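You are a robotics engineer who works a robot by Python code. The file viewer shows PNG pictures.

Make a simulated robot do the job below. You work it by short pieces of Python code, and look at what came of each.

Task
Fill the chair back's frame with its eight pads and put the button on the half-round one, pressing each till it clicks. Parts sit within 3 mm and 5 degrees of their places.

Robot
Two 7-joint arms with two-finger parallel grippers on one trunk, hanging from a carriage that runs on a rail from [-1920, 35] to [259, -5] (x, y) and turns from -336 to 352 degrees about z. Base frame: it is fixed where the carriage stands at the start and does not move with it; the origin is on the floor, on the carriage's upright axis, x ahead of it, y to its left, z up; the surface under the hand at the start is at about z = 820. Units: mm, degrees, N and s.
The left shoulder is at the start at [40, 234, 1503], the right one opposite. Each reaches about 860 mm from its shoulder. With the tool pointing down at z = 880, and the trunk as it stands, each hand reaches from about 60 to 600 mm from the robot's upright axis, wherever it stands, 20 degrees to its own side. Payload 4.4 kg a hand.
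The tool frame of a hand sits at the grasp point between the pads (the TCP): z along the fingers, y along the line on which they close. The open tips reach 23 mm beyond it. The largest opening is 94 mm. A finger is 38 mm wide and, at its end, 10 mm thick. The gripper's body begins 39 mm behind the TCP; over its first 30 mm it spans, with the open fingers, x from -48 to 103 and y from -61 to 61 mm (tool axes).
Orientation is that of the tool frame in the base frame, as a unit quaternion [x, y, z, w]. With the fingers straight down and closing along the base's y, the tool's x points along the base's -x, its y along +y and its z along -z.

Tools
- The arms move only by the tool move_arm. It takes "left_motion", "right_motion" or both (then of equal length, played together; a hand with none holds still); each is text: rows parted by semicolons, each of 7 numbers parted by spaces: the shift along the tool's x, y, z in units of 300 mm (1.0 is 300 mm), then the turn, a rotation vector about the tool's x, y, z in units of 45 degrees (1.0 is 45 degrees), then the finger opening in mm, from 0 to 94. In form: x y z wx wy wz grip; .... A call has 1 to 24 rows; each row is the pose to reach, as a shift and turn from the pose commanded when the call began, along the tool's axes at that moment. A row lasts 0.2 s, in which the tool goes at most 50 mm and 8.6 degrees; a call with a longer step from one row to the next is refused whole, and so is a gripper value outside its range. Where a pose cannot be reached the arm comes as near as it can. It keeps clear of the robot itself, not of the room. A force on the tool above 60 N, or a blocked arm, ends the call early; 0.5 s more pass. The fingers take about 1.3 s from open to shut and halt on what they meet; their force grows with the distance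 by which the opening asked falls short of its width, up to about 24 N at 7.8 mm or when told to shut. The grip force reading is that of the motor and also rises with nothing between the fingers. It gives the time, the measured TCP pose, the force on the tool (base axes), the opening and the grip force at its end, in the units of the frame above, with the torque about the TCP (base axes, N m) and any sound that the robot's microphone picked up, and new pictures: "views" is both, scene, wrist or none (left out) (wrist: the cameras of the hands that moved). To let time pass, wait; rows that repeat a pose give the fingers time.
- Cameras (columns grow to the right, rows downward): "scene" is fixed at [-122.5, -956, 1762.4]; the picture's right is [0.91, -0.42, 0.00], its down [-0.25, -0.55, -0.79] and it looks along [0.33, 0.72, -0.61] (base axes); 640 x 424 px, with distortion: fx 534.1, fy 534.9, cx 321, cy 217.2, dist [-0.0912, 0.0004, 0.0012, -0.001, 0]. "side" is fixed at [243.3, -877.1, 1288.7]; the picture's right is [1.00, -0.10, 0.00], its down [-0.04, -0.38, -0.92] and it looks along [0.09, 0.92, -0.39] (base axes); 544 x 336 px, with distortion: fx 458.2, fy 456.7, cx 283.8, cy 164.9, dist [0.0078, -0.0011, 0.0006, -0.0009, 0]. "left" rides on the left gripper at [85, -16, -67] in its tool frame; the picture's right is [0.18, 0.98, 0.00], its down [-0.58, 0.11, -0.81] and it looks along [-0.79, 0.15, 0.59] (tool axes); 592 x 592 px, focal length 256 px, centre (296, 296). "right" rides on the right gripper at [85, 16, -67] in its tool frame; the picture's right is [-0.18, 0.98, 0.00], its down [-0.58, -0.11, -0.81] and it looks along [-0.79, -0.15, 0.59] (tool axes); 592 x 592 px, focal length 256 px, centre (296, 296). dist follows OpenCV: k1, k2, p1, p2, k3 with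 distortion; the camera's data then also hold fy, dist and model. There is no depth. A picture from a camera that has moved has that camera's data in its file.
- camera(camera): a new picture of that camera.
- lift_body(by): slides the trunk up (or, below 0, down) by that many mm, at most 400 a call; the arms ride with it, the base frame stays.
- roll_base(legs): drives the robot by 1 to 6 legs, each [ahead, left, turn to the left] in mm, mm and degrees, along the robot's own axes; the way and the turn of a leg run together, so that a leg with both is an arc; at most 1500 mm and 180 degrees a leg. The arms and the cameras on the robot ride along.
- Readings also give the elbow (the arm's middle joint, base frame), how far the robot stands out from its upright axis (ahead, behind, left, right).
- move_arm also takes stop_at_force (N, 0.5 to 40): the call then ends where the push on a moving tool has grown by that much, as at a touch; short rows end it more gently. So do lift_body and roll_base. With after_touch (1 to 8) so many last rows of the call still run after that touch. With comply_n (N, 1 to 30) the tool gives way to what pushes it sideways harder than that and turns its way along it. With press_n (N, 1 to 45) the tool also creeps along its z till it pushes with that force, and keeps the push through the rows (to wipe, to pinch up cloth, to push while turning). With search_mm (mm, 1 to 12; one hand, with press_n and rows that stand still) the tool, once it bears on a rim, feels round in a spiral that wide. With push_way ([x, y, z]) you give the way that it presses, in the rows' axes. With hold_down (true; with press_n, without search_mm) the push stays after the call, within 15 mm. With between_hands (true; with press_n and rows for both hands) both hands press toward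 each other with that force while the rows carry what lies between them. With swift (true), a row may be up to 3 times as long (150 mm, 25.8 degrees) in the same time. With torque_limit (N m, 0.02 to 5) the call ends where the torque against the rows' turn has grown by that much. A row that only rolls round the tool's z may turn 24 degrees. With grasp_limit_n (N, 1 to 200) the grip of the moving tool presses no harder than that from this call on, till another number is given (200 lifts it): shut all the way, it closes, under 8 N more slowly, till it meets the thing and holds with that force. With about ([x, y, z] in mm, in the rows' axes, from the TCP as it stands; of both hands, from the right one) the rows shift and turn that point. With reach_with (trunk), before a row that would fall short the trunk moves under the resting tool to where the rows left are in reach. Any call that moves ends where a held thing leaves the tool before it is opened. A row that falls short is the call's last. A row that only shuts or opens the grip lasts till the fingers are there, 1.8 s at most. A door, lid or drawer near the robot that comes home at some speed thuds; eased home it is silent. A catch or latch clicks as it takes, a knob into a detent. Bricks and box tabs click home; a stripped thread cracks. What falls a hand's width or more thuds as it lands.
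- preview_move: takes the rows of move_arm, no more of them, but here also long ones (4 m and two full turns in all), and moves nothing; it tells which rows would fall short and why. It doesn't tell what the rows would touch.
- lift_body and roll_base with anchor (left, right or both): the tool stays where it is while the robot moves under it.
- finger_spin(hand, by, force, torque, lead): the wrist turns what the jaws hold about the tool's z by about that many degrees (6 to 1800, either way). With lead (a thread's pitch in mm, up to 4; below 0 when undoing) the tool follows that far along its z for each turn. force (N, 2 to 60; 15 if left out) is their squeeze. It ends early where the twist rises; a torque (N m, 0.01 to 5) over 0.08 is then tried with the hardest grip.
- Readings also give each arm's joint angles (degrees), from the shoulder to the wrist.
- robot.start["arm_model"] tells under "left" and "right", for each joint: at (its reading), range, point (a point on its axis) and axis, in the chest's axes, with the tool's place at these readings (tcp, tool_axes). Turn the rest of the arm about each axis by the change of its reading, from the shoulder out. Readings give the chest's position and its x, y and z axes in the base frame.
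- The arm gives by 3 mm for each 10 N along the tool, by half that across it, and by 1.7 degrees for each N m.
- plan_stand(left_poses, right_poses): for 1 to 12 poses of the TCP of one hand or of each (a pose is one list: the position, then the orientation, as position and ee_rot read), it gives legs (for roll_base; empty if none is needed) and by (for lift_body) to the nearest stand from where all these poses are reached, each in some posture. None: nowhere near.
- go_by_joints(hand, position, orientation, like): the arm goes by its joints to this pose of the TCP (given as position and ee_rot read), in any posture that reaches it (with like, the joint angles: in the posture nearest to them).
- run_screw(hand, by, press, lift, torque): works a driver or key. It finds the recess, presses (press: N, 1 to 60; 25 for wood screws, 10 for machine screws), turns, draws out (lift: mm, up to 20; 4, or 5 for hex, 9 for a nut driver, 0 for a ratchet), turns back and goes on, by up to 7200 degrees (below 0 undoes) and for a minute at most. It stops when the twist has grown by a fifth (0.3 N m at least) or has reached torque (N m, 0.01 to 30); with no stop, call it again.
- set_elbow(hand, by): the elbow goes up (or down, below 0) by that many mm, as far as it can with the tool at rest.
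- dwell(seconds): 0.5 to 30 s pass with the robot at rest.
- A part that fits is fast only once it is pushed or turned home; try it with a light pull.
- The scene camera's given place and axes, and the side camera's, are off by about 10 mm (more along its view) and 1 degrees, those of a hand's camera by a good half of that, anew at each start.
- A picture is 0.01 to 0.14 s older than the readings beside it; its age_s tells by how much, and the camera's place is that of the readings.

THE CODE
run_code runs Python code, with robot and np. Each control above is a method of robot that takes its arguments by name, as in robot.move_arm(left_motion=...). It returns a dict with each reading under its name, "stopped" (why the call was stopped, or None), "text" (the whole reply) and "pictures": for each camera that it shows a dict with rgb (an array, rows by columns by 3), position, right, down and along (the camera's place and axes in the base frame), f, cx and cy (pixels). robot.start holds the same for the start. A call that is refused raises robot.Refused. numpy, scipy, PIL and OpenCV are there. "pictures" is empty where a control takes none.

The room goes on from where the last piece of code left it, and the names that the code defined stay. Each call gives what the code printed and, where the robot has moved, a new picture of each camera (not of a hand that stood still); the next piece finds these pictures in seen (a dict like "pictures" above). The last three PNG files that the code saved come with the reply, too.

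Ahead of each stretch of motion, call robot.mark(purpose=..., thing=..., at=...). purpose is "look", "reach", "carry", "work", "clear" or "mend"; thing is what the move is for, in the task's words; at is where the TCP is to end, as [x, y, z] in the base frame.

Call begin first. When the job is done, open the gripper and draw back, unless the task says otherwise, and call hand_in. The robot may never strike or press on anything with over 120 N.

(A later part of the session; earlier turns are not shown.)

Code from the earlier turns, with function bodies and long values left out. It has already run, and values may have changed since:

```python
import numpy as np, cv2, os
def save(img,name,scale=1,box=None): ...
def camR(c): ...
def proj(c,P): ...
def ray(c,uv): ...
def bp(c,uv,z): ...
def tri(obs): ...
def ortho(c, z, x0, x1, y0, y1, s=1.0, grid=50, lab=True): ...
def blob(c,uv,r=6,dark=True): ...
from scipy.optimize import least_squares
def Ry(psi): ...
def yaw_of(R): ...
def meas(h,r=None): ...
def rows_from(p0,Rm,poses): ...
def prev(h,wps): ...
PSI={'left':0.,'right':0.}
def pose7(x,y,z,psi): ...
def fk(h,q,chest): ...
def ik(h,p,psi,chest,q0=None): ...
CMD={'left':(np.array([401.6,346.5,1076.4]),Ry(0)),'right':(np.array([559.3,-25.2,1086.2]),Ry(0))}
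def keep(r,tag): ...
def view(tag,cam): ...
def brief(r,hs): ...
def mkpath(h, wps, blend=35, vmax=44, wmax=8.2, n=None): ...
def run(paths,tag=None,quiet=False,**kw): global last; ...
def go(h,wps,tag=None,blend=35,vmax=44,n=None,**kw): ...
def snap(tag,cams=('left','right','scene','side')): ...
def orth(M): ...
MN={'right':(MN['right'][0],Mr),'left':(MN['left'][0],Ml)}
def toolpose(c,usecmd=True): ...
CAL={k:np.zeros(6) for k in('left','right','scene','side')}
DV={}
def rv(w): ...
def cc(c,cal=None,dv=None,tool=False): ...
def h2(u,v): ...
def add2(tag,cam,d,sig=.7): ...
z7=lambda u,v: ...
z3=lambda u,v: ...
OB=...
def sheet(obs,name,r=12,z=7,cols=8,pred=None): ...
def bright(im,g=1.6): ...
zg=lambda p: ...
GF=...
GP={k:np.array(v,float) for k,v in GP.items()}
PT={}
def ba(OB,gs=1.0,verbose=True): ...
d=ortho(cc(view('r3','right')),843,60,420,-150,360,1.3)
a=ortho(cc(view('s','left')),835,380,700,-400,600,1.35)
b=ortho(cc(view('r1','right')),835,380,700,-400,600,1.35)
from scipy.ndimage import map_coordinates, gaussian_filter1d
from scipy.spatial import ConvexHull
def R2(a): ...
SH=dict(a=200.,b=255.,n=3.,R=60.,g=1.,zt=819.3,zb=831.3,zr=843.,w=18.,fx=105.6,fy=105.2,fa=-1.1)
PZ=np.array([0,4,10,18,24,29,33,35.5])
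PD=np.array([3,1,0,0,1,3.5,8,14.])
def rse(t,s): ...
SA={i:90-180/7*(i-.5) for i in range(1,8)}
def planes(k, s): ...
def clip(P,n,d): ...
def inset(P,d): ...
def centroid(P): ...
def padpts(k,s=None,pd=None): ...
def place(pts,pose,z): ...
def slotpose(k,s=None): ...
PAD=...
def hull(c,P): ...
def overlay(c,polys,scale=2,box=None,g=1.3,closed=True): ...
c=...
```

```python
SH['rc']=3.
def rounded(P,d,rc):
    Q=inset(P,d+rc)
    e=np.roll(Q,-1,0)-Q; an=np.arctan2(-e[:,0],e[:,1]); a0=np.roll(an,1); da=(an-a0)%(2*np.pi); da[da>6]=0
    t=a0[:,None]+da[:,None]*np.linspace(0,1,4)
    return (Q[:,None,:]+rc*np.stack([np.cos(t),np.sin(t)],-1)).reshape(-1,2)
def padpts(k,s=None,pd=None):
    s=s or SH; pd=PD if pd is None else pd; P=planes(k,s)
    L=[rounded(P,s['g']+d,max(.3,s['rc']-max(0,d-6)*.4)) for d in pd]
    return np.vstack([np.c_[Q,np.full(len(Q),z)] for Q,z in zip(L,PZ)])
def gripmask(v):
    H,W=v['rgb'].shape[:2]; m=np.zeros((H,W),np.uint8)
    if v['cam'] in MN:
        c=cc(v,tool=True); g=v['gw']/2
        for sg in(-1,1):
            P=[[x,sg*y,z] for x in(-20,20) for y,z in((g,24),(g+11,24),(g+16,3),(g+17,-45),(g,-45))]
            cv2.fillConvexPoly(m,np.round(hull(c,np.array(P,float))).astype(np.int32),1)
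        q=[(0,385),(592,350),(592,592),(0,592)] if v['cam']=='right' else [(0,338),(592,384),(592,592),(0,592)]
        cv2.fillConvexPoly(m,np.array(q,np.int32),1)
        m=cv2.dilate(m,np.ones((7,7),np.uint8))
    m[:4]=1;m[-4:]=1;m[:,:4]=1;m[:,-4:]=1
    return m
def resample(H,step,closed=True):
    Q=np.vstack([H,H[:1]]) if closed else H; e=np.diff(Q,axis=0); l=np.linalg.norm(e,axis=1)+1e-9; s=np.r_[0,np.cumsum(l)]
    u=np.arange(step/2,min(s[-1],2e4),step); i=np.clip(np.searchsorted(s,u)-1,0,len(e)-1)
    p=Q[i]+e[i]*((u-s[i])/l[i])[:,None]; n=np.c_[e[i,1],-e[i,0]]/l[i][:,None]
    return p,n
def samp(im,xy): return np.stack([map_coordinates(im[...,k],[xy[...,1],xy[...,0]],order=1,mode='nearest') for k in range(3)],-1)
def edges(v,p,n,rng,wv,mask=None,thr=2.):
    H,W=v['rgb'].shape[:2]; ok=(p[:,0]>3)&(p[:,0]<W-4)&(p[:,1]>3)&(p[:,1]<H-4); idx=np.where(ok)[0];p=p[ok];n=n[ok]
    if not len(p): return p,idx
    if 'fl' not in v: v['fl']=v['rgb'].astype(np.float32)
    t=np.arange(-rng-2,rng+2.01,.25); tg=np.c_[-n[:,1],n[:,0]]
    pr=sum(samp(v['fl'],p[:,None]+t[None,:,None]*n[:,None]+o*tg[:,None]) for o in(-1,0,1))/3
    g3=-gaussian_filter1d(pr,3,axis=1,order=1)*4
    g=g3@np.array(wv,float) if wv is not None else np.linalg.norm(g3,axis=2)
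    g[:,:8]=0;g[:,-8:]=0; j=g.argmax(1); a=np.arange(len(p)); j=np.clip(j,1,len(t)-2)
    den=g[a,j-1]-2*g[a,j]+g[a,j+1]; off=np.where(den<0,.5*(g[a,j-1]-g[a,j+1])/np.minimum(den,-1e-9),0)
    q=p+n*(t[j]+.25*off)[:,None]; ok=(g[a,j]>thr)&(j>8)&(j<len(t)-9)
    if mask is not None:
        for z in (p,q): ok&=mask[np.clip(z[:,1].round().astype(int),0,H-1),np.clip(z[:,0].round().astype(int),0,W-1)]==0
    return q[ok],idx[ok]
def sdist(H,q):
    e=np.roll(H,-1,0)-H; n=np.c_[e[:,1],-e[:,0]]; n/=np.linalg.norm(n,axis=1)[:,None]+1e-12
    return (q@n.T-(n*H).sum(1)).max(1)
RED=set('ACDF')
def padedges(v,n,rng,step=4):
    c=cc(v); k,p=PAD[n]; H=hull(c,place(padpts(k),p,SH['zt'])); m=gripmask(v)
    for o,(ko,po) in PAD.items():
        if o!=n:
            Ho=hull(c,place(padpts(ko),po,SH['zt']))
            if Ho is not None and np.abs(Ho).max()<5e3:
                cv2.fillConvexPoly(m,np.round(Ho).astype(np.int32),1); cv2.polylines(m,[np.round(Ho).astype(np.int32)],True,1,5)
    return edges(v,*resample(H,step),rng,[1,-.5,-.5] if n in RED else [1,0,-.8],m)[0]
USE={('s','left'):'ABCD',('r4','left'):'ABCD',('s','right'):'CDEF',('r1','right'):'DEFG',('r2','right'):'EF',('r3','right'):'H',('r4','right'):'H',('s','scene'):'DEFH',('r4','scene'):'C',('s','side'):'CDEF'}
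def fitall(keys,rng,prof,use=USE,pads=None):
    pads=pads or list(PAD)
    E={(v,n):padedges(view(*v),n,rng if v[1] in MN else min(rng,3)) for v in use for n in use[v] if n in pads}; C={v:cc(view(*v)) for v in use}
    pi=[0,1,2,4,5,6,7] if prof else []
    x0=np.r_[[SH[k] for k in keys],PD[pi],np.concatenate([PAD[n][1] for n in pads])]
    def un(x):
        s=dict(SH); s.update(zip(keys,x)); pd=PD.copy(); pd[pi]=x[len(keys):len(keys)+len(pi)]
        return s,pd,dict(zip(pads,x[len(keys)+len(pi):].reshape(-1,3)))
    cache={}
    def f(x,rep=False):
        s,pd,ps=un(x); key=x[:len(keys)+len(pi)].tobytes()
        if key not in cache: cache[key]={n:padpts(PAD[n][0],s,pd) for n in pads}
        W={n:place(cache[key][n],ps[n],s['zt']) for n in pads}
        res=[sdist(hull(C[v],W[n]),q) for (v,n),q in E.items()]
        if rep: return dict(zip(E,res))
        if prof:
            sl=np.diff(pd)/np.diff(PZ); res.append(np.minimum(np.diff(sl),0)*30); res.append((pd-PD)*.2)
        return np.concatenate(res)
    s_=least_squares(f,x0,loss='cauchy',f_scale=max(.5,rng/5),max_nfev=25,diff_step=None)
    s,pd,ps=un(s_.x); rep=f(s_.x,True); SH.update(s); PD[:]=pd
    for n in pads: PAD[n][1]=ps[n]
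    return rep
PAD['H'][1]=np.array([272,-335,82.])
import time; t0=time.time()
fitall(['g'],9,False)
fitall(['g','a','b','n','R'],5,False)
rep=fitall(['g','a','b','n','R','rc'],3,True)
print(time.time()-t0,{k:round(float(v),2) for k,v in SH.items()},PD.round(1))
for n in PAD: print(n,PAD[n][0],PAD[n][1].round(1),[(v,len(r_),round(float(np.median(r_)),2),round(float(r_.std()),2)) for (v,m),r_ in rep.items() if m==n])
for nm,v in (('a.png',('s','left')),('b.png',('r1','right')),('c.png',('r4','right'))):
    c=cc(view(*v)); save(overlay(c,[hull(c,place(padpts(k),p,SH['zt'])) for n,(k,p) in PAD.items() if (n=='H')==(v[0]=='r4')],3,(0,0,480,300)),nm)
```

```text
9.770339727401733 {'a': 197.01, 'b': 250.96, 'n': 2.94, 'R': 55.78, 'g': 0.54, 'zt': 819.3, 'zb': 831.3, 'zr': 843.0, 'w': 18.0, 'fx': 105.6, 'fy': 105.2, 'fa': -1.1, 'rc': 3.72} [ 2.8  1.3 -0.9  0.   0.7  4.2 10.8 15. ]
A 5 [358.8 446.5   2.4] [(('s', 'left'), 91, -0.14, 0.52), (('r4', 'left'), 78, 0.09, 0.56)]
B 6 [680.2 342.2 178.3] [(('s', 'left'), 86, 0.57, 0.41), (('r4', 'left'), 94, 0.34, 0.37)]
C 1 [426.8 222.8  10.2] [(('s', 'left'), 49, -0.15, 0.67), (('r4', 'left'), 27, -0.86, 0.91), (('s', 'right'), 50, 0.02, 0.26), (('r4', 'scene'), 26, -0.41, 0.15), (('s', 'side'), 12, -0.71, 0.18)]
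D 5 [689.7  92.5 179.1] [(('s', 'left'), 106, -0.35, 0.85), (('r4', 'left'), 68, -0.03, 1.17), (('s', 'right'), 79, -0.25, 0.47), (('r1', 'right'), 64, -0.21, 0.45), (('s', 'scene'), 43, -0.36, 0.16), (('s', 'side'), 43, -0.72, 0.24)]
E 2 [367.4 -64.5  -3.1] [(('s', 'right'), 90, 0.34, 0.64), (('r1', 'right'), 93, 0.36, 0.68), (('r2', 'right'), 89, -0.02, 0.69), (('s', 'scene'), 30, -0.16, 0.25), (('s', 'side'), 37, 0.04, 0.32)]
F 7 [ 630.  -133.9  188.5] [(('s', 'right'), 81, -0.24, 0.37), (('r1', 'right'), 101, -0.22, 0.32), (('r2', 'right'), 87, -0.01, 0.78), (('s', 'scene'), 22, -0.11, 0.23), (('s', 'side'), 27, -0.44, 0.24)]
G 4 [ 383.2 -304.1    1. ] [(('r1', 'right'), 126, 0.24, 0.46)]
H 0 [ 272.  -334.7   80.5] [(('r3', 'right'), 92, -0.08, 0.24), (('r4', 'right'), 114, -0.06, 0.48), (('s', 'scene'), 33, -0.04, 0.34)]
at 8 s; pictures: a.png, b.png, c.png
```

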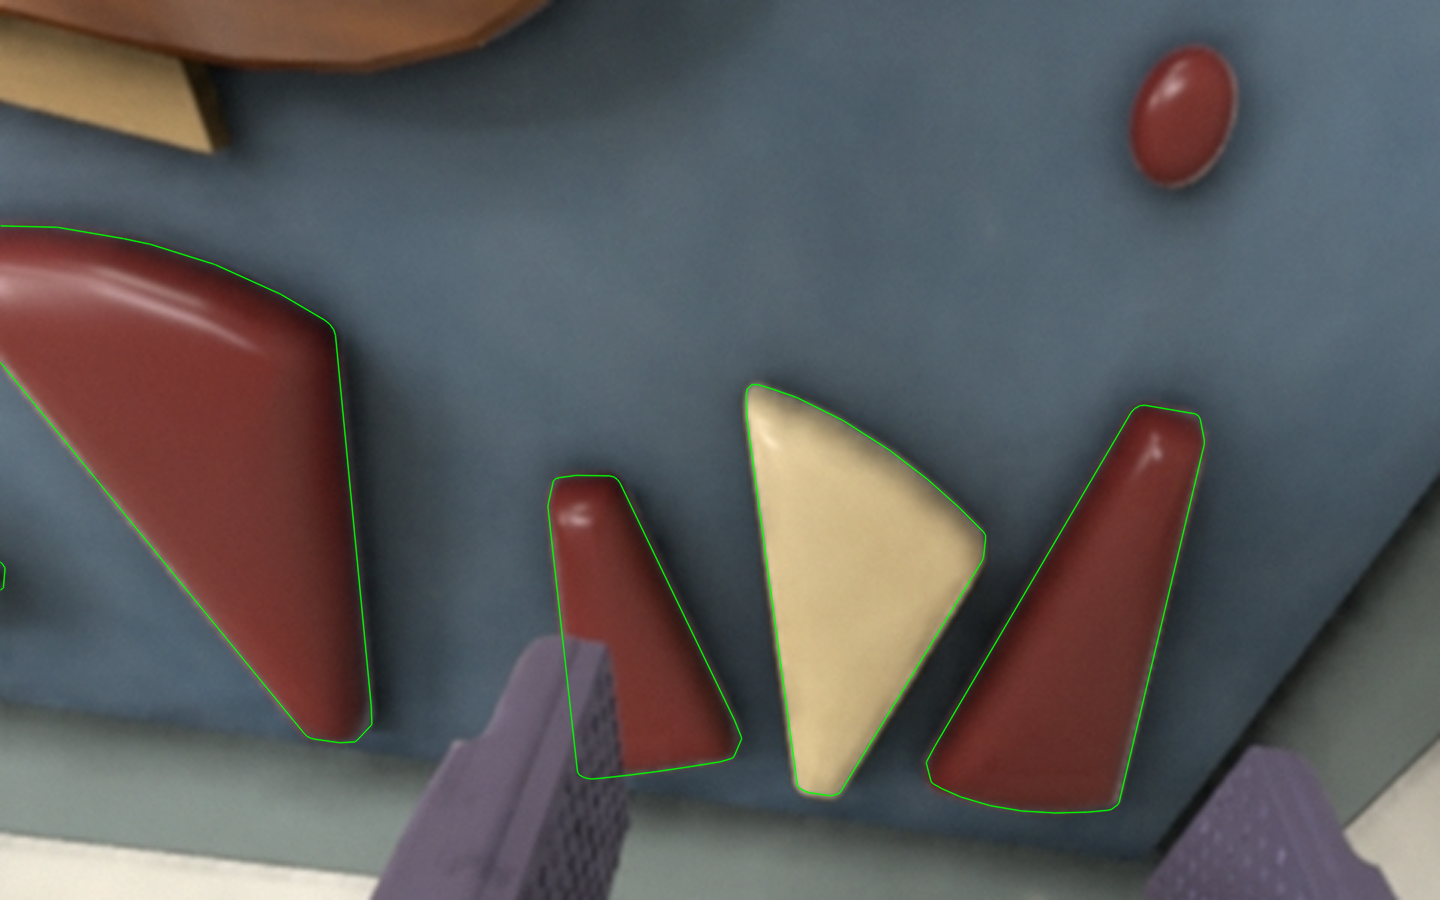

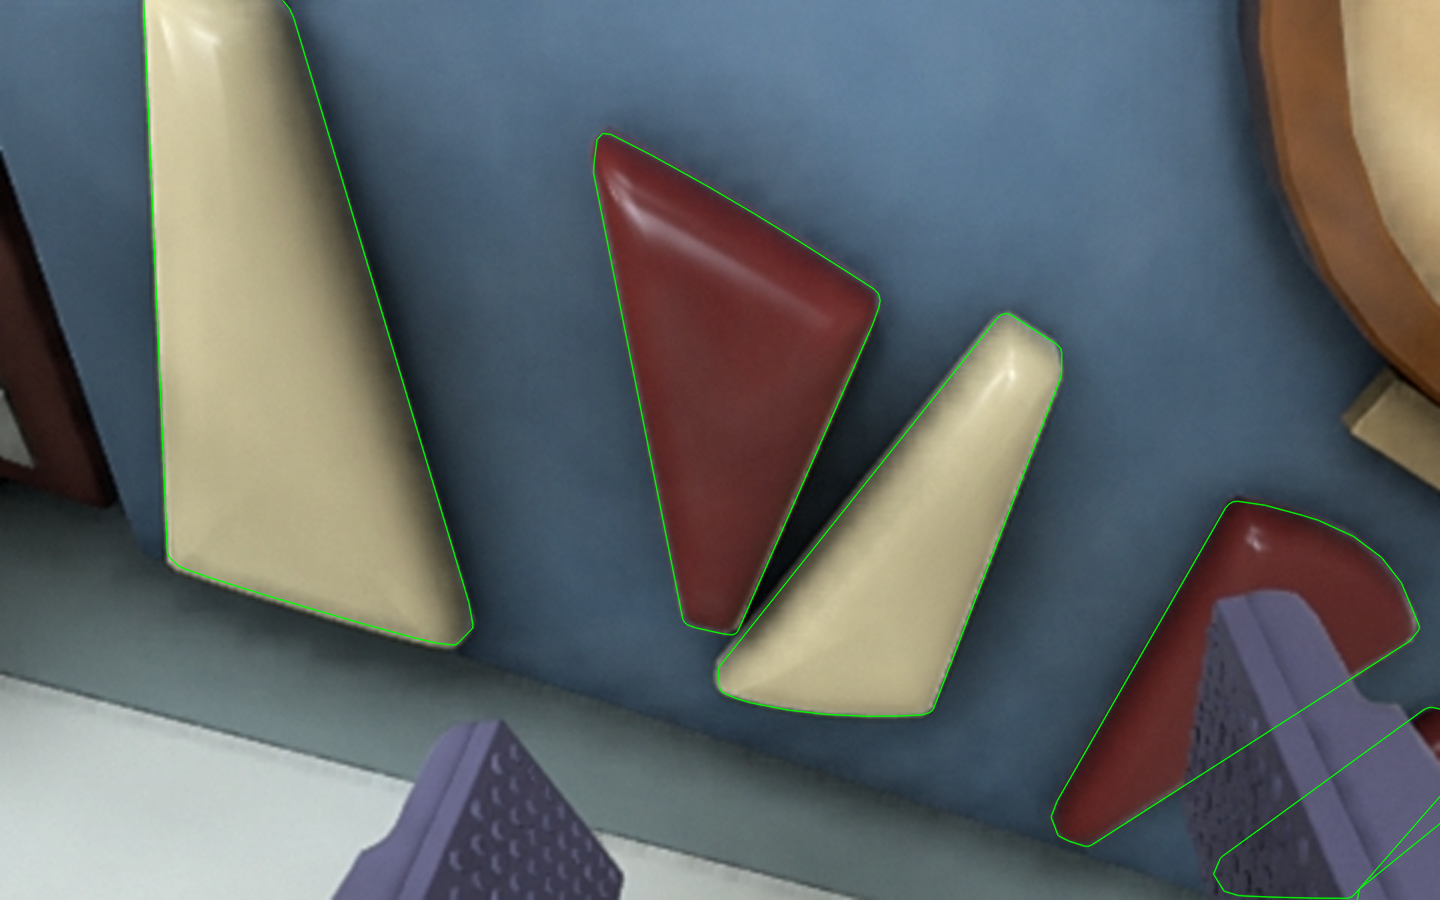

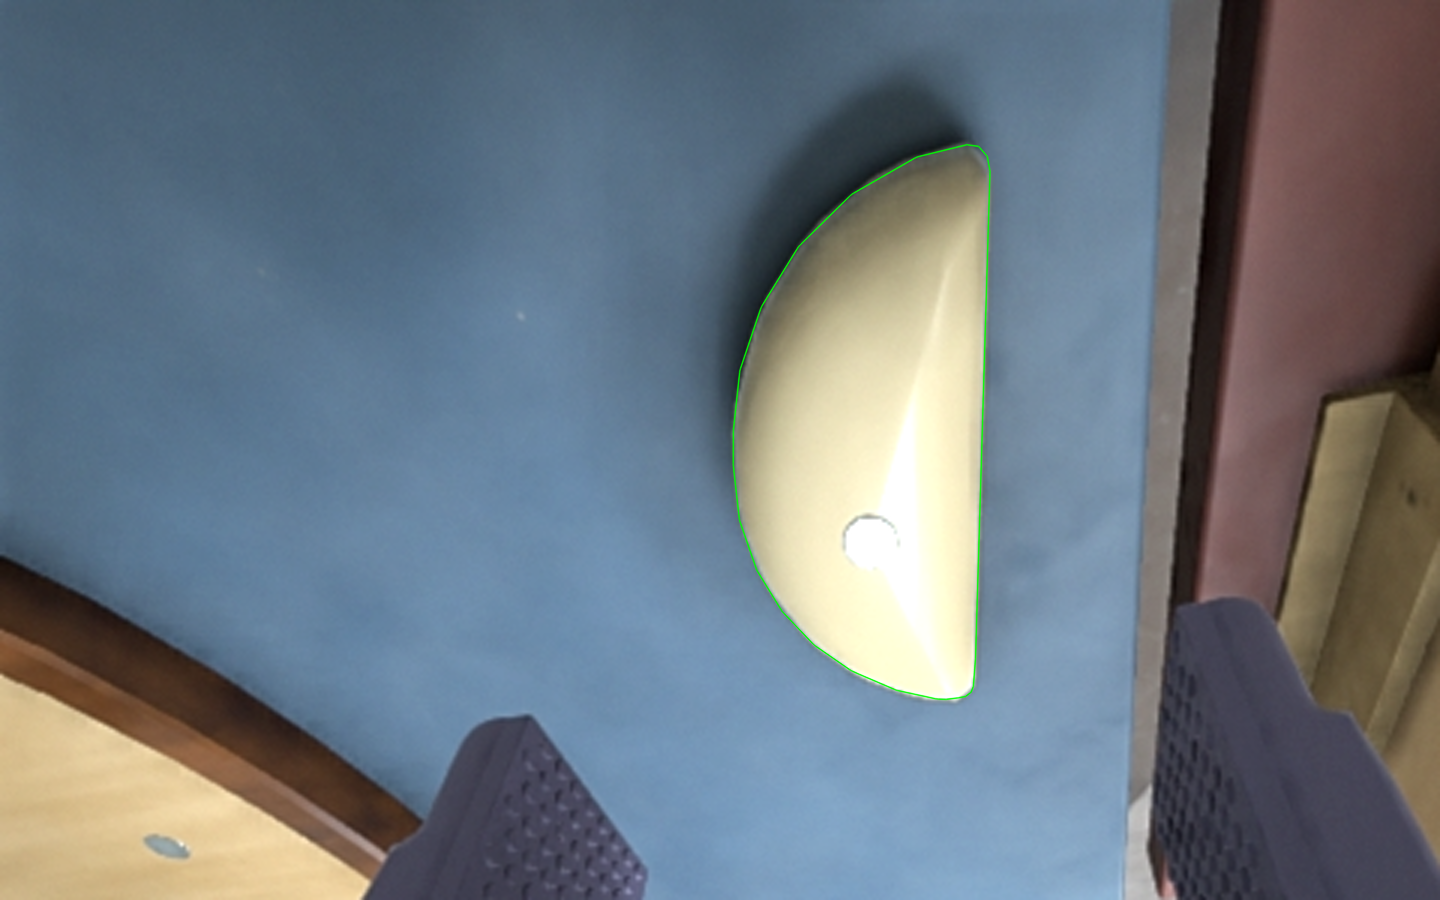

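```python
def framepts(s,N=90):
    t=np.radians(np.linspace(-88,88,N)); r=rse(t,s); P=r[:,None]*np.c_[np.cos(t),np.sin(t)]
    e=np.gradient(P,axis=0); n=np.c_[e[:,1],-e[:,0]]; n/=np.linalg.norm(n,axis=1)[:,None]
    v=np.linspace(190,-190,N//2); P=np.vstack([P,np.c_[v*0,v]]); n=np.vstack([n,np.c_[v*0-1,v*0]])
    return P@R2(s['fa']).T+[s['fx'],s['fy']],n@R2(s['fa']).T
def frameobs(v,rng,N=90,extra=None):
    c=cc(v); P,n=framepts(SH,N); facing=((c['position'][:2]-P)*n).sum(1)<0; out=[]
    m=gripmask(v)
    if extra is not None: m=m|extra
    for key,sel,wv in (('zr',~facing,[.3,.5,.3]),('zb',facing,[.3,.5,.3]),('zr',facing,[-.4,-.3,-.3])):
        Q=np.c_[P,np.full(len(P),SH[key])]; p=proj(c,Q); tg=proj(c,Q+np.c_[-n[:,1],n[:,0],n[:,0]*0])-p
        nn=np.c_[tg[:,1],-tg[:,0]]; nn/=np.linalg.norm(nn,axis=1)[:,None]+1e-9
        nn*=np.sign(((proj(c,Q+np.c_[n,n[:,0]*0])-p)*nn).sum(1))[:,None]
        wall=np.abs(((proj(c,Q+[0,0,12])-p)*nn).sum(1))
        if sel is facing: sel=sel&(wall>3.5)
        i=np.where(sel)[0]; q,j=edges(v,p[i],nn[i],rng if wv[0]>0 else min(rng,2),wv,m,4)
        out.append((key,i[j],q,nn[i[j]]))
    return out
def fitframe(vs,keys,rng):
    E={v:frameobs(view(*v),rng if v[1] in MN else min(rng,2.5)) for v in vs}; C={v:cc(view(*v)) for v in vs}
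    def f(x,rep=False):
        s=dict(SH); s.update(zip(keys,x)); P,n=framepts(s); res=[]
        for v in vs:
            for key,i,q,nn in E[v]:
                if len(i):
                    res.append(((q-proj(C[v],np.c_[P[i],np.full(len(i),s[key])]))*nn).sum(1))
                    if rep: print(v,key,len(i),np.median(res[-1]).round(2),res[-1].std().round(2))
        return np.concatenate(res)
    s_=least_squares(f,[SH[k] for k in keys],loss='cauchy',f_scale=.5); SH.update(zip(keys,s_.x)); return lambda:f(s_.x,True)
SHp=dict(SH)
vs=[('s','scene'),('s','side'),('r1','right'),('r2','right'),('r3','right'),('r4','right')]
SH.update(a=199,b=254,fx=107.5)
for rng in (5,3,2): rp=fitframe(vs,['a','b','n','fx','fy','fa','zr'],rng)
rp(); print({k:round(float(v),2) for k,v in SH.items()})
FR=dict(SH)
ims=[]
for v in (('r3','right'),('r2','right'),('r1','right')):
    c=cc(view(*v)); P,n=framepts(SH)
    ims.append(overlay(c,[proj(c,np.c_[P,np.full(len(P),SH[z])]) for z in('zr',)],5,{'r3':(0,90,200,330),'r2':(230,170,490,360),'r1':(392,0,592,190)}[v[0]],1.0,False))
for nm,i in zip('abc',ims): save(i,nm+'.png')
SH.update({k:SHp[k] for k in 'abn'})
for k in range(8): print(k,place(np.r_[centroid(inset(planes(k,SH),1)),0][None],slotpose(k),0).round(1),PT['s%d'%k].round(1))
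for n in 'AD':
    for k in (3,5):
        PAD[n][0]=k
        for rng in (5,4): rep=fitall([],rng,False,pads=[n])
        r_=np.concatenate(list(rep.values())); print(n,k,PAD[n][1].round(1),len(r_),r_.std().round(2))
```

```text
('s', 'scene') zr 76 -0.14 0.18
('s', 'side') zr 38 -0.07 0.1
('s', 'side') zb 33 0.07 0.08
('s', 'side') zr 33 -0.32 0.18
('r1', 'right') zr 12 -0.38 0.49
('r1', 'right') zb 4 0.44 0.25
('r1', 'right') zr 2 -0.2 0.03
('r2', 'right') zr 30 0.09 0.31
('r2', 'right') zb 42 0.45 0.24
('r2', 'right') zr 45 -0.26 0.43
('r3', 'right') zr 18 0.22 0.18
('r3', 'right') zb 26 -0.32 0.33
('r3', 'right') zr 27 0.26 0.28
('r4', 'right') zr 10 0.07 0.16
('r4', 'right') zb 19 -0.08 0.08
('r4', 'right') zr 18 0.42 0.14
{'a': 201.76, 'b': 257.31, 'n': 2.9, 'R': 55.78, 'g': 0.54, 'zt': 819.3, 'zb': 831.3, 'zr': 842.77, 'w': 18.0, 'fx': 105.21, 'fy': 103.64, 'fa': -1.12, 'rc': 3.72}
0 [[128.9 103.2   0. ]] [131.1 104.9 831.1]
1 [[140.9 241.3   0. ]] [142.9 248.1 831.1]
2 [[210.9 226.4   0. ]] [213.4 230.1 831.1]
3 [[265.8 176.9   0. ]] [267.2 179.  831.1]
4 [[278.8 100.3   0. ]] [284.5 101.8 831.1]
5 [[262.8  24.2   0. ]] [264.3  25.8 831.1]
6 [[206.  -23.1   0. ]] [208.3 -23.7 831.1]
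7 [[135.5 -35.3   0. ]] [137.9 -38.9 831.1]
A 3 [358.6 446.3   2.6] 170 0.48
A 5 [358.8 446.6   2.4] 169 0.56
D 3 [689.7  92.4 179. ] 412 0.99
D 5 [689.6  92.3 179. ] 409 0.84
at 8 s; pictures: a.png, b.png, c.png
```

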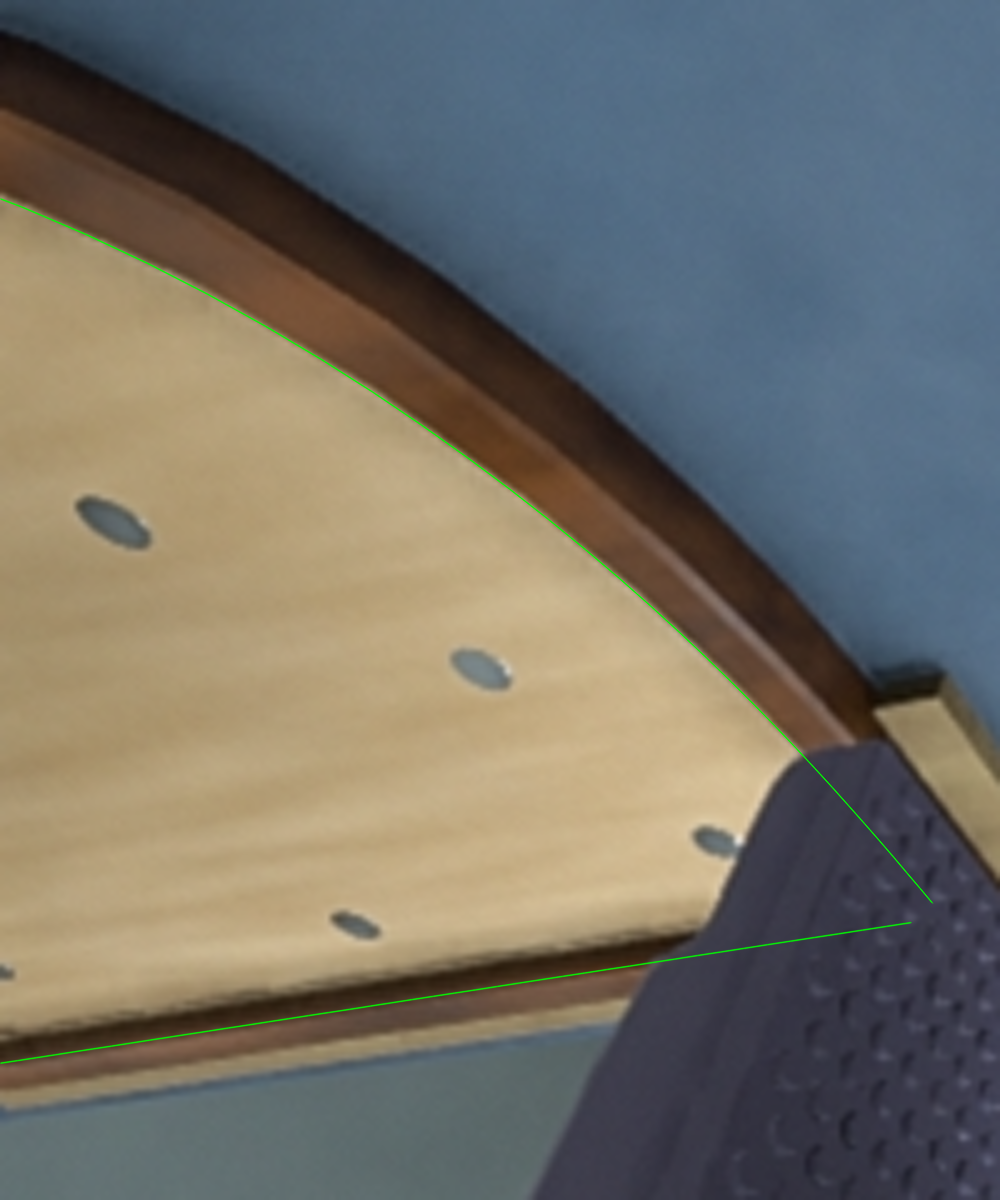

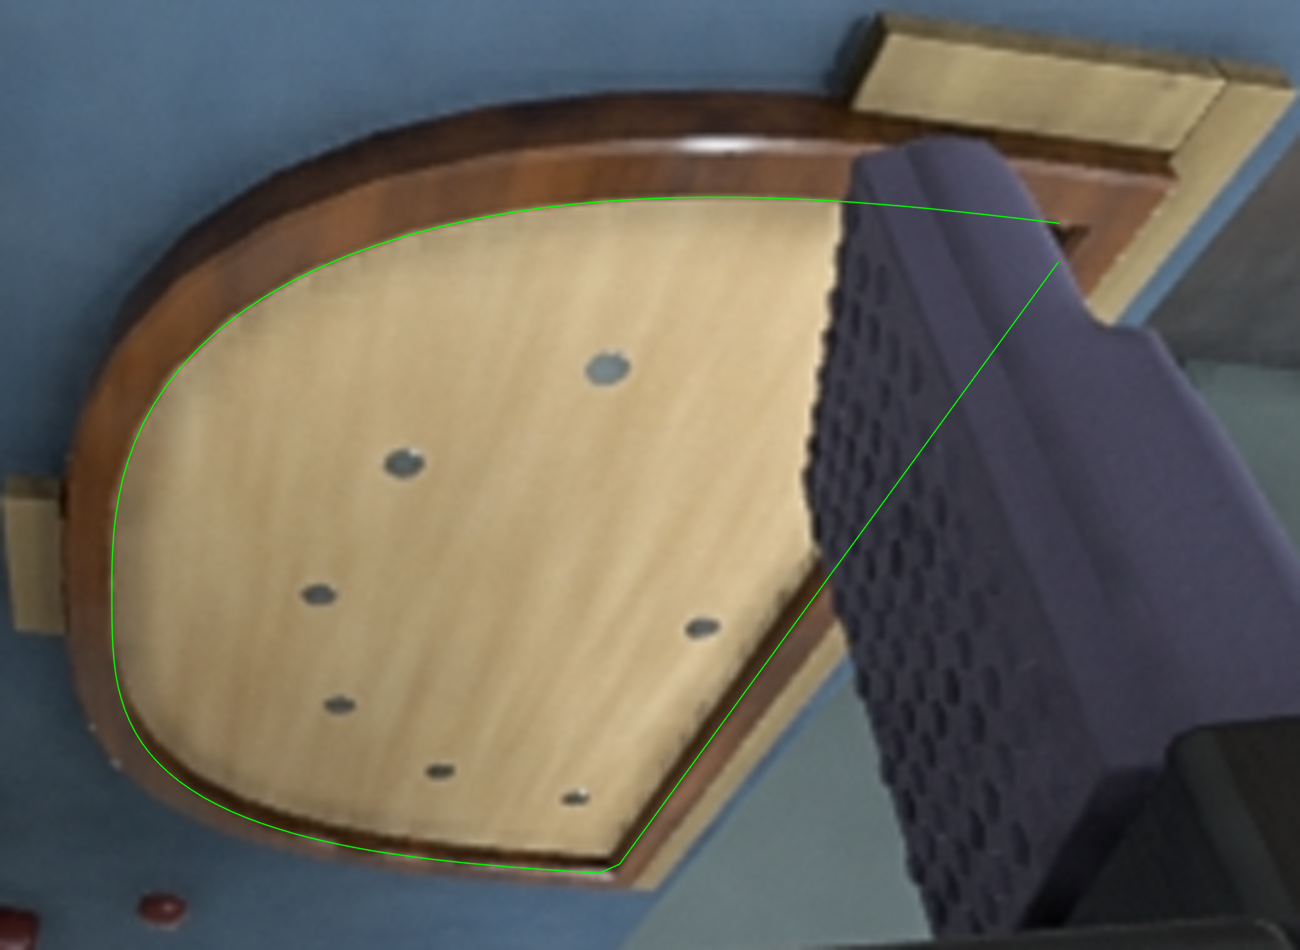

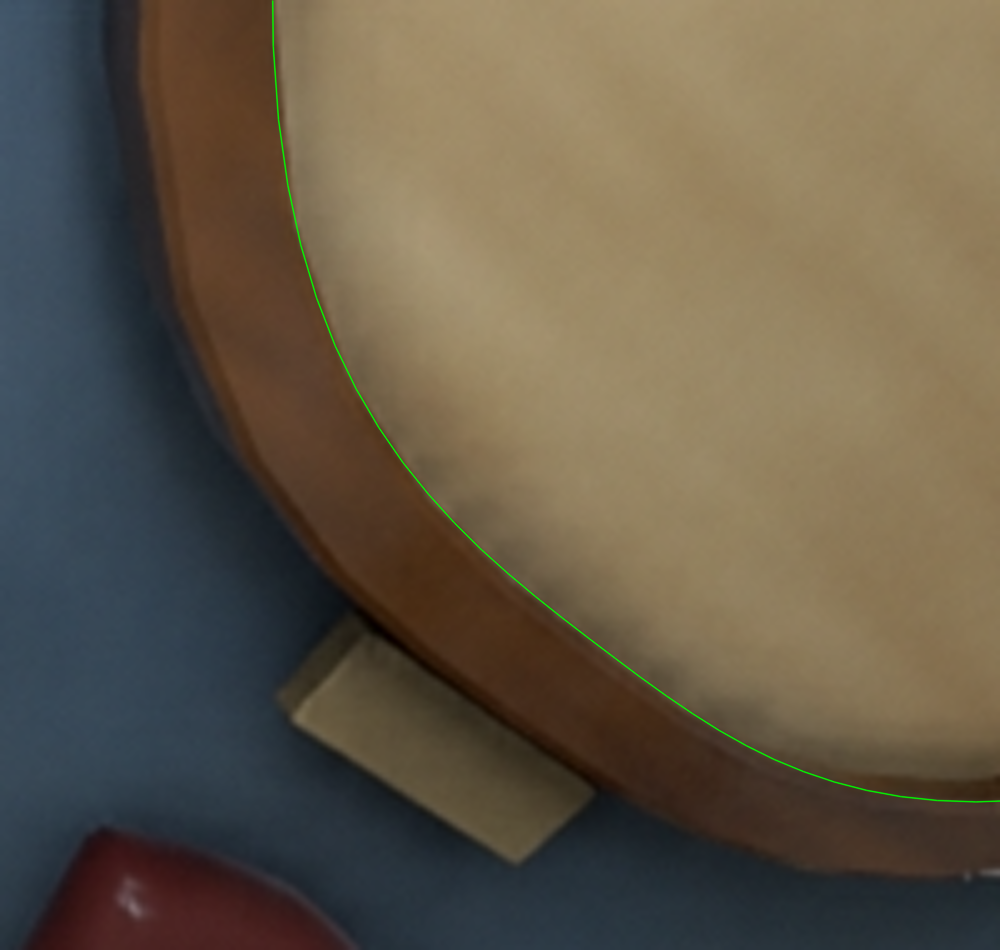

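```python
PAD['A'][0]=3; PAD['D'][0]=5
def grip(h,w,tag=None,**kw):
    return run({h:np.array([[*CMD[h][0],PSI[h],w]])},tag,**kw)
robot.mark(purpose='reach',thing='half-round pad',at=[276.6,-307.2,857.5])
r=go('right',[(276.6,-307.2,895,170.5,76),(276.6,-307.2,857.0,170.5,72)],vmax=30)
r=grip('right',0,'h1')
save(view('h1','right')['rgb'],'a.png',2)
```

```text
right pos [ 276.3 -306.5  857. ] yaw 170.6 tilt [-0.22  0.13] cmd [ 276.6 -307.2  857. ] F [0.4, 0.2, 0.2] T [0.02, 0.0, -0.02] grip 72.8 0.0 q [36, 59, -96, 109, 39, -56, -102] elbow [ 169. -538. 1221.]
 t 9.8 stopped: None | right joints allow a turn about the tool's z of: [360.0, -100.0] | chest position: [-0.2, -0.0, 1403.9]
right pos [ 276.2 -306.9  857.3] yaw 170.6 tilt [-0.22  0.13] cmd [ 276.6 -307.2  857. ] F [0.1, 0.5, 0.2] T [0.04, -0.03, -0.01] grip 54.9 23.7 q [36, 59, -96, 109, 39, -56, -102] elbow [ 170. -538. 1221.]
 t 11.2 stopped: None | right joints allow a turn about the tool's z of: [360.0, -100.0] | chest position: [-0.1, -0.1, 1403.9]
at 11 s; pictures: scene, right, side, a.png
```

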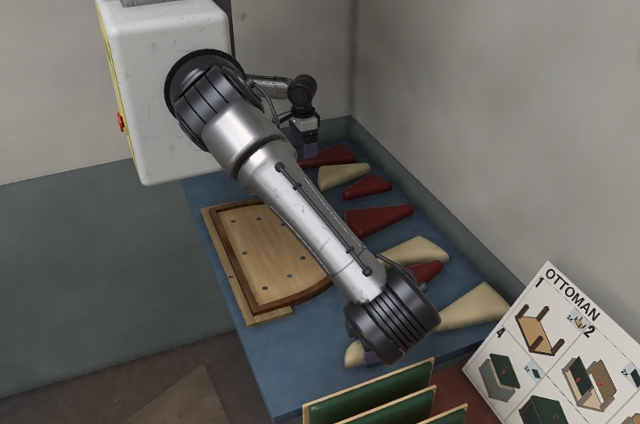

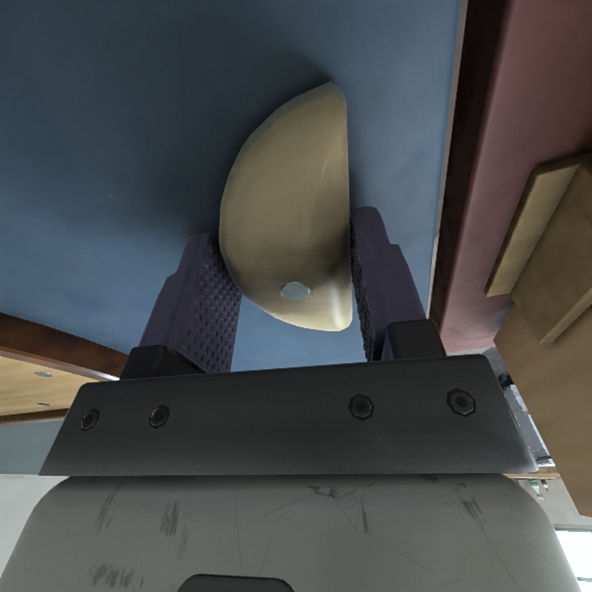

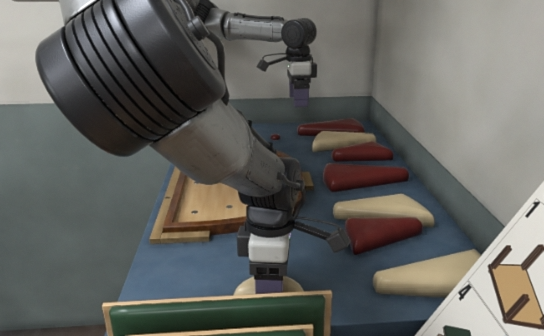

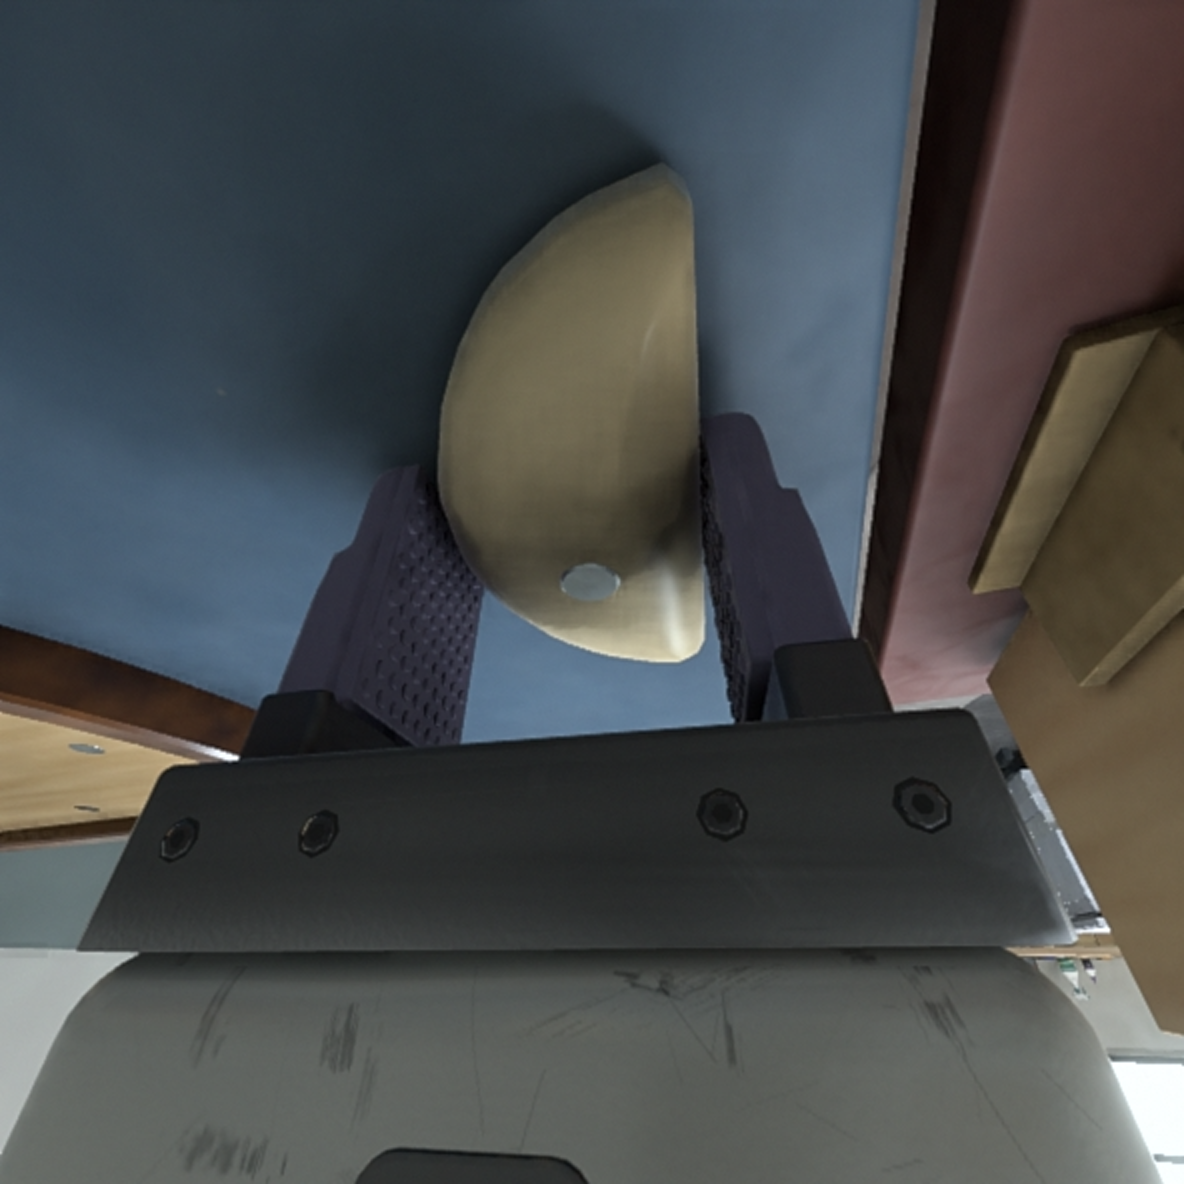

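```python
def check(h,Q):
    idx=np.unique(np.linspace(0,len(Q)-1,min(len(Q),24)).round().astype(int)); p0,Rm=CMD[h]
    rows='; '.join('%.4f %.4f %.4f 0 0 %.4f %.0f'%(*(Rm.T@(q[:3]-p0)/300),-(q[3]-PSI[h])/45,q[4]) for q in Q[idx])
    t=robot.preview_move(**{h+'_motion':rows})['text']; print('preview:',t); return t.startswith('every row')
ok=check('right',mkpath('right',[(276.6,-307.2,915,170,0),(165,-5,925,97,0),(135,104,900,89,0),(135,104,866,89,0)]))
if ok:
    robot.mark(purpose='carry',thing='half-round pad',at=[135,104,869])
    r=go('right',[(274,-300,920,168,0),(165,-5,925,97,0)],'h2',blend=45)
    save(view('h2','right')['rgb'],'a.png',2)
```

```text
preview: every row is in reach
right pos [167.2  -3.6 924.7] yaw 96.7 tilt [ 0. -0.] cmd [165.  -5. 925.] F [-0.8, 0.3, -0.4] T [0.0, -0.02, -0.02] grip 55.0 23.9 q [15, 19, -83, 119, 17, -101, -10] elbow [ 135. -327. 1050.]
 t 13.9 stopped: None | right joints allow a turn about the tool's z of: [170.0, -220.0] | chest position: [0.0, -0.0, 1403.5]
at 14 s; pictures: scene, right, side, a.png
```

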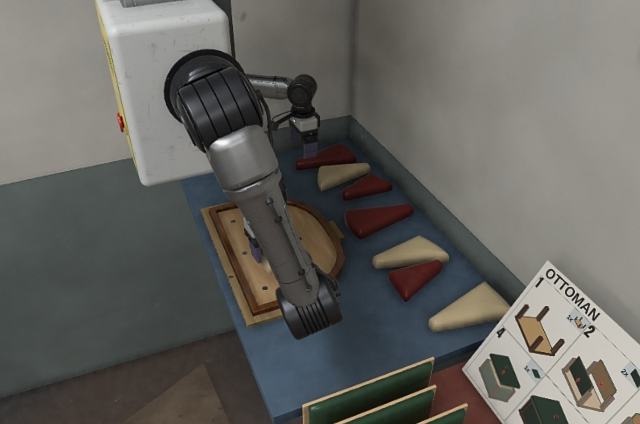

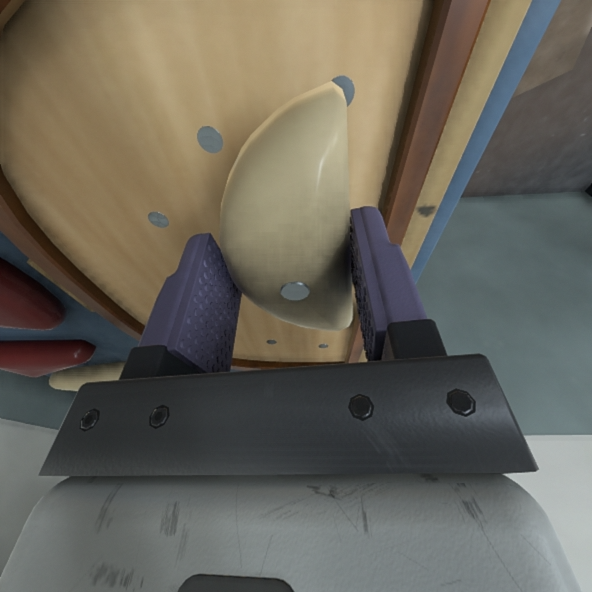

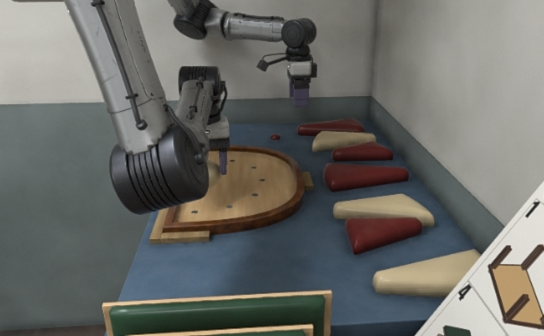

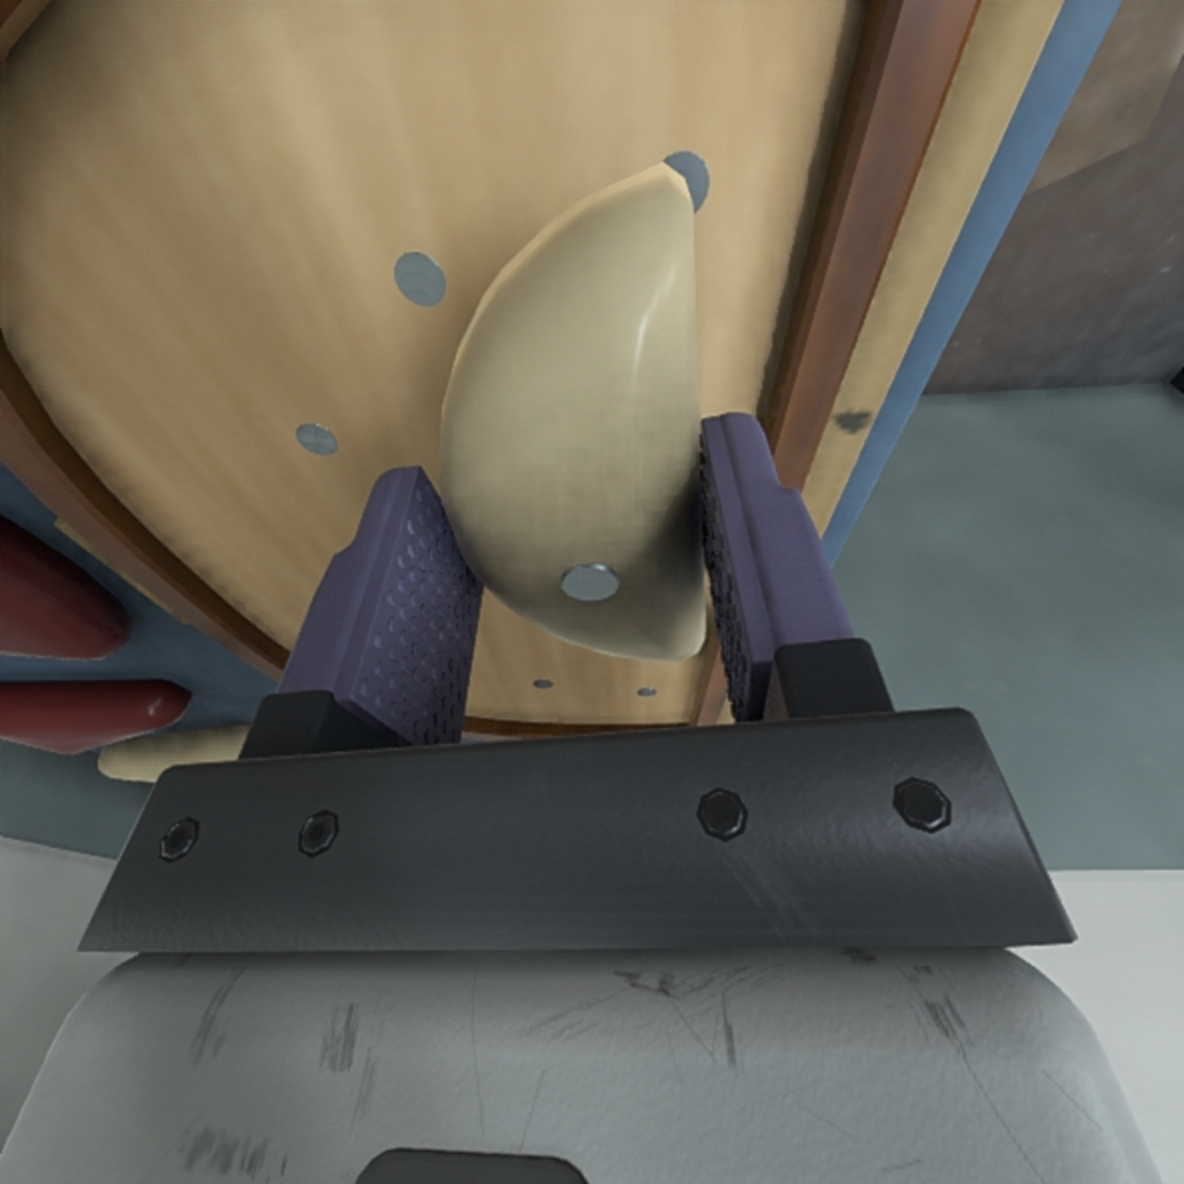

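```python
def disc(v,P,rad=6.2,rng=4,wv=(-1,0,1),extra=None,c=None):
    c=c or cc(v); t=np.linspace(0,2*np.pi,25)[:-1]; ring=proj(c,P+rad*np.c_[np.cos(t),np.sin(t),0*t]); ctr=proj(c,P)
    if ring.min()<-100 or ring.max()>700: return None
    H=ring[ConvexHull(ring).vertices]; m=gripmask(v); m=m if extra is None else m|extra
    p,n=resample(H,1.0); d=np.zeros(3)
    for rg in (rng,2):
        q,i=edges(v,p+d[:2],n,rg,wv,m,5)
        if len(i)<.6*len(p): return None
        s=least_squares(lambda x:((q-p[i]-x[:2])*n[i]).sum(1)-x[2],d,loss='cauchy',f_scale=.4); d=s.x
    return ctr+d[:2],d,(np.abs(s.fun)<.7).sum()/len(p)
def addsocks(tag,cam,ids=range(8)):
    global OB
    for i in ids:
        o=disc(view(tag,cam),PT['s%d'%i])
        if o is not None:
            good=o[2]>.75; print(tag,cam,i,o[0].round(1),o[1].round(2),round(o[2],2),good)
            if good: OB=[x for x in OB if x[:3]!=(tag,cam,'s%d'%i)]+[(tag,cam,'s%d'%i,o[0],.2)]
for t in ('r2','r3','r4','h1','h2'): addsocks(t,'right')
add2('h1','right',dict(sp1=(220,392),w2=(1066,353)))
ba(OB,gs=1.5)
```

```text
r2 right 0 [370.  295.1] [-0.07  0.13  0.06] 1.0 True
r2 right 1 [344.7 329.1] [-0.04  0.01  0.34] 1.0 True
r2 right 2 [317.5 323.8] [-0.07  0.13  0.3 ] 1.0 True
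r2 right 3 [297.5 310.7] [-0.05  0.03  0.16] 1.0 True
r2 right 4 [293.5 288.6] [-0.01 -0.01 -0.04] 1.0 True
r2 right 5 [310.4 262.2] [ 0.14 -0.11  0.01] 1.0 True
r2 right 6 [351.1 243.3] [ 0.07 -0.    0.1 ] 1.0 True
r3 right 0 [ 70.8 274.7] [-0.21 -0.11  0.14] 1.0 True
r3 right 5 [ 22.5 194.2] [ 0.04 -0.03  0.25] 1.0 True
r3 right 6 [ 95.9 223.5] [-0.06 -0.01  0.24] 1.0 True
r4 right 0 [ 35.8 328. ] [ 0.09 -0.03  0.34] 1.0 True
r4 right 6 [ 55.4 282. ] [0.2  0.11 0.36] 1.0 True
h1 right 6 [ 43.4 374.1] [-1.11  2.04  0.46] 1.0 True
h2 right 1 [323.  345.5] [-0.94  0.43  0.17] 1.0 True
h2 right 2 [271.2 341.5] [-0.86  0.34  0.14] 1.0 True
h2 right 5 [158.1 219.4] [-2.43 -0.41  0.93] 1.0 True
h2 right 6 [209.8 139.6] [-2.76 -0.75  1.5 ] 0.92 True
('h1', 'right') rms 0.38 []
('h2', 'right') rms 0.04 []
('r1', 'right') rms 0.18 []
('r2', 'right') rms 0.26 []
('r3', 'right') rms 0.30 [('w2', [-1.0, 0.0])]
('r4', 'left') rms 0.50 []
('r4', 'right') rms 0.38 [('w2', [-0.2, 1.2])]
('s', 'left') rms 0.30 []
('s', 'scene') rms 0.28 [('fb2', [-0.6, -1.0])]
('s', 'side') rms 0.15 []
right [[-0.1, 0.2, 0.1, -0.1], [-0.1, 0.2, 0.0, -0.1], [-0.3, -0.1, -0.4, -0.4], [0.2, 0.2, -0.1, -0.3], [-0.5, -2.0, -0.4, 1.2], [0.3, -0.3, 0.7, 0.7], [0.1, 0.1, 0.1, 0.2]]
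left [[0.1, -0.2, -0.2, 0.1], [0.0, -0.0, -0.1, -0.0], [-0.4, 0.7, -0.0, -0.1], [0.5, 0.2, 1.1, -0.4], [-0.3, 0.1, -0.1, 0.2], [0.2, -0.1, -0.1, -0.5], [0.1, -0.3, -0.0, -0.0]]
left [ 3.84 -6.77  1.28 -0.51 -0.18  0.22] [0.6  0.33 1.2  0.17 0.15 0.08]
right [-4.12  3.48  7.16  0.36  0.39 -0.46] [0.56 0.18 1.15 0.1  0.09 0.06]
scene [ 10.93  17.15 -12.97  -0.23   0.56   0.45] [5.43 2.8  6.6  0.23 0.22 0.22]
side [-2.53 -2.48  0.11  0.32  0.05 -0.14] [2.52 2.56 3.67 0.15 0.14 0.19]
('h1', 'right') [ 0.19 -0.57 -0.23 -0.06 -0.02  0.01]
('h2', 'right') [-0.12  0.03  0.09  0.01 -0.01  0.02]
('r1', 'right') [ 0.07 -0.05 -0.03 -0.02 -0.02 -0.02]
('r2', 'right') [-0.36  0.05 -0.06 -0.03  0.08  0.04]
('r3', 'right') [-0.12  0.22 -0.1   0.07  0.02  0.05]
('r4', 'left') [ 0.36  0.05  0.06  0.01 -0.04 -0.02]
('r4', 'right') [ 0.18  0.21  0.33  0.06  0.01 -0.07]
('s', 'left') [-0.19 -0.07 -0.02 -0.02  0.04  0.02]
bar [  64.5 -135.1  833.4] [1.  1.  1.4]
btn [340.6 416.8 826.1] [0.9 1.  2.1]
fb1 [400.   58.2 833.4] [0.8 1.1 1.4]
fb1b [400.3  60.8 820.7] [0.9 1.3 1.5]
fb2 [401.8 136.9 833.4] [0.9 0.8 1.4]
fl [-1548.5   -61.7    31.2] [193.   28.1 104.2]
hubtop [ 275.8 -310.   856.1] [0.6 0.5 1.5]
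s0 [132.1 103.4 833.2] [0.6 0.9 1.3]
s1 [144.  246.4 833.2] [0.7 1.3 1.3]
s2 [214.  228.3 833.2] [0.7 1.1 1.3]
s3 [267.6 177.3 833.2] [0.7 1.  1.3]
s4 [284.8 100.1 833.2] [0.6 0.8 1.3]
s5 [264.6  24.1 833.2] [0.4 0.6 1.3]
s6 [208.9 -25.  833.2] [0.3 0.5 1.3]
s7 [138.7 -40.1 833.2] [0.7 1.2 1.3]
sb1 [ 173.3 -138.3  833.4] [0.8 0.9 1.4]
sp1 [ 321.8 -245.8  820.8] [0.4 0.5 1.4]
sp2 [ 340.  -199.8  820.8] [0.5 0.6 1.5]
tc [  39.7 -369.7  820.7] [1.5 0.9 1.5]
w1 [ 255.7 -440.6  845.9] [1.8 1.8 3.4]
w2 [ 257.6 -418.4  806.7] [1.2 1.  2. ]
so [ 26.3  39.8 -49.2]
si [ 26.4  21.8 -49.2]
pb [ 25.9  47.4 -59.6]
tn [18.3 48.4 22.6]
tf [-18.4  48.4  22.7]
pt [ 18.6  48.3 -29.5]
sl [ 18.7  60.2 -50.3]
at 14 s; pictures: none, as the robot has not moved
```

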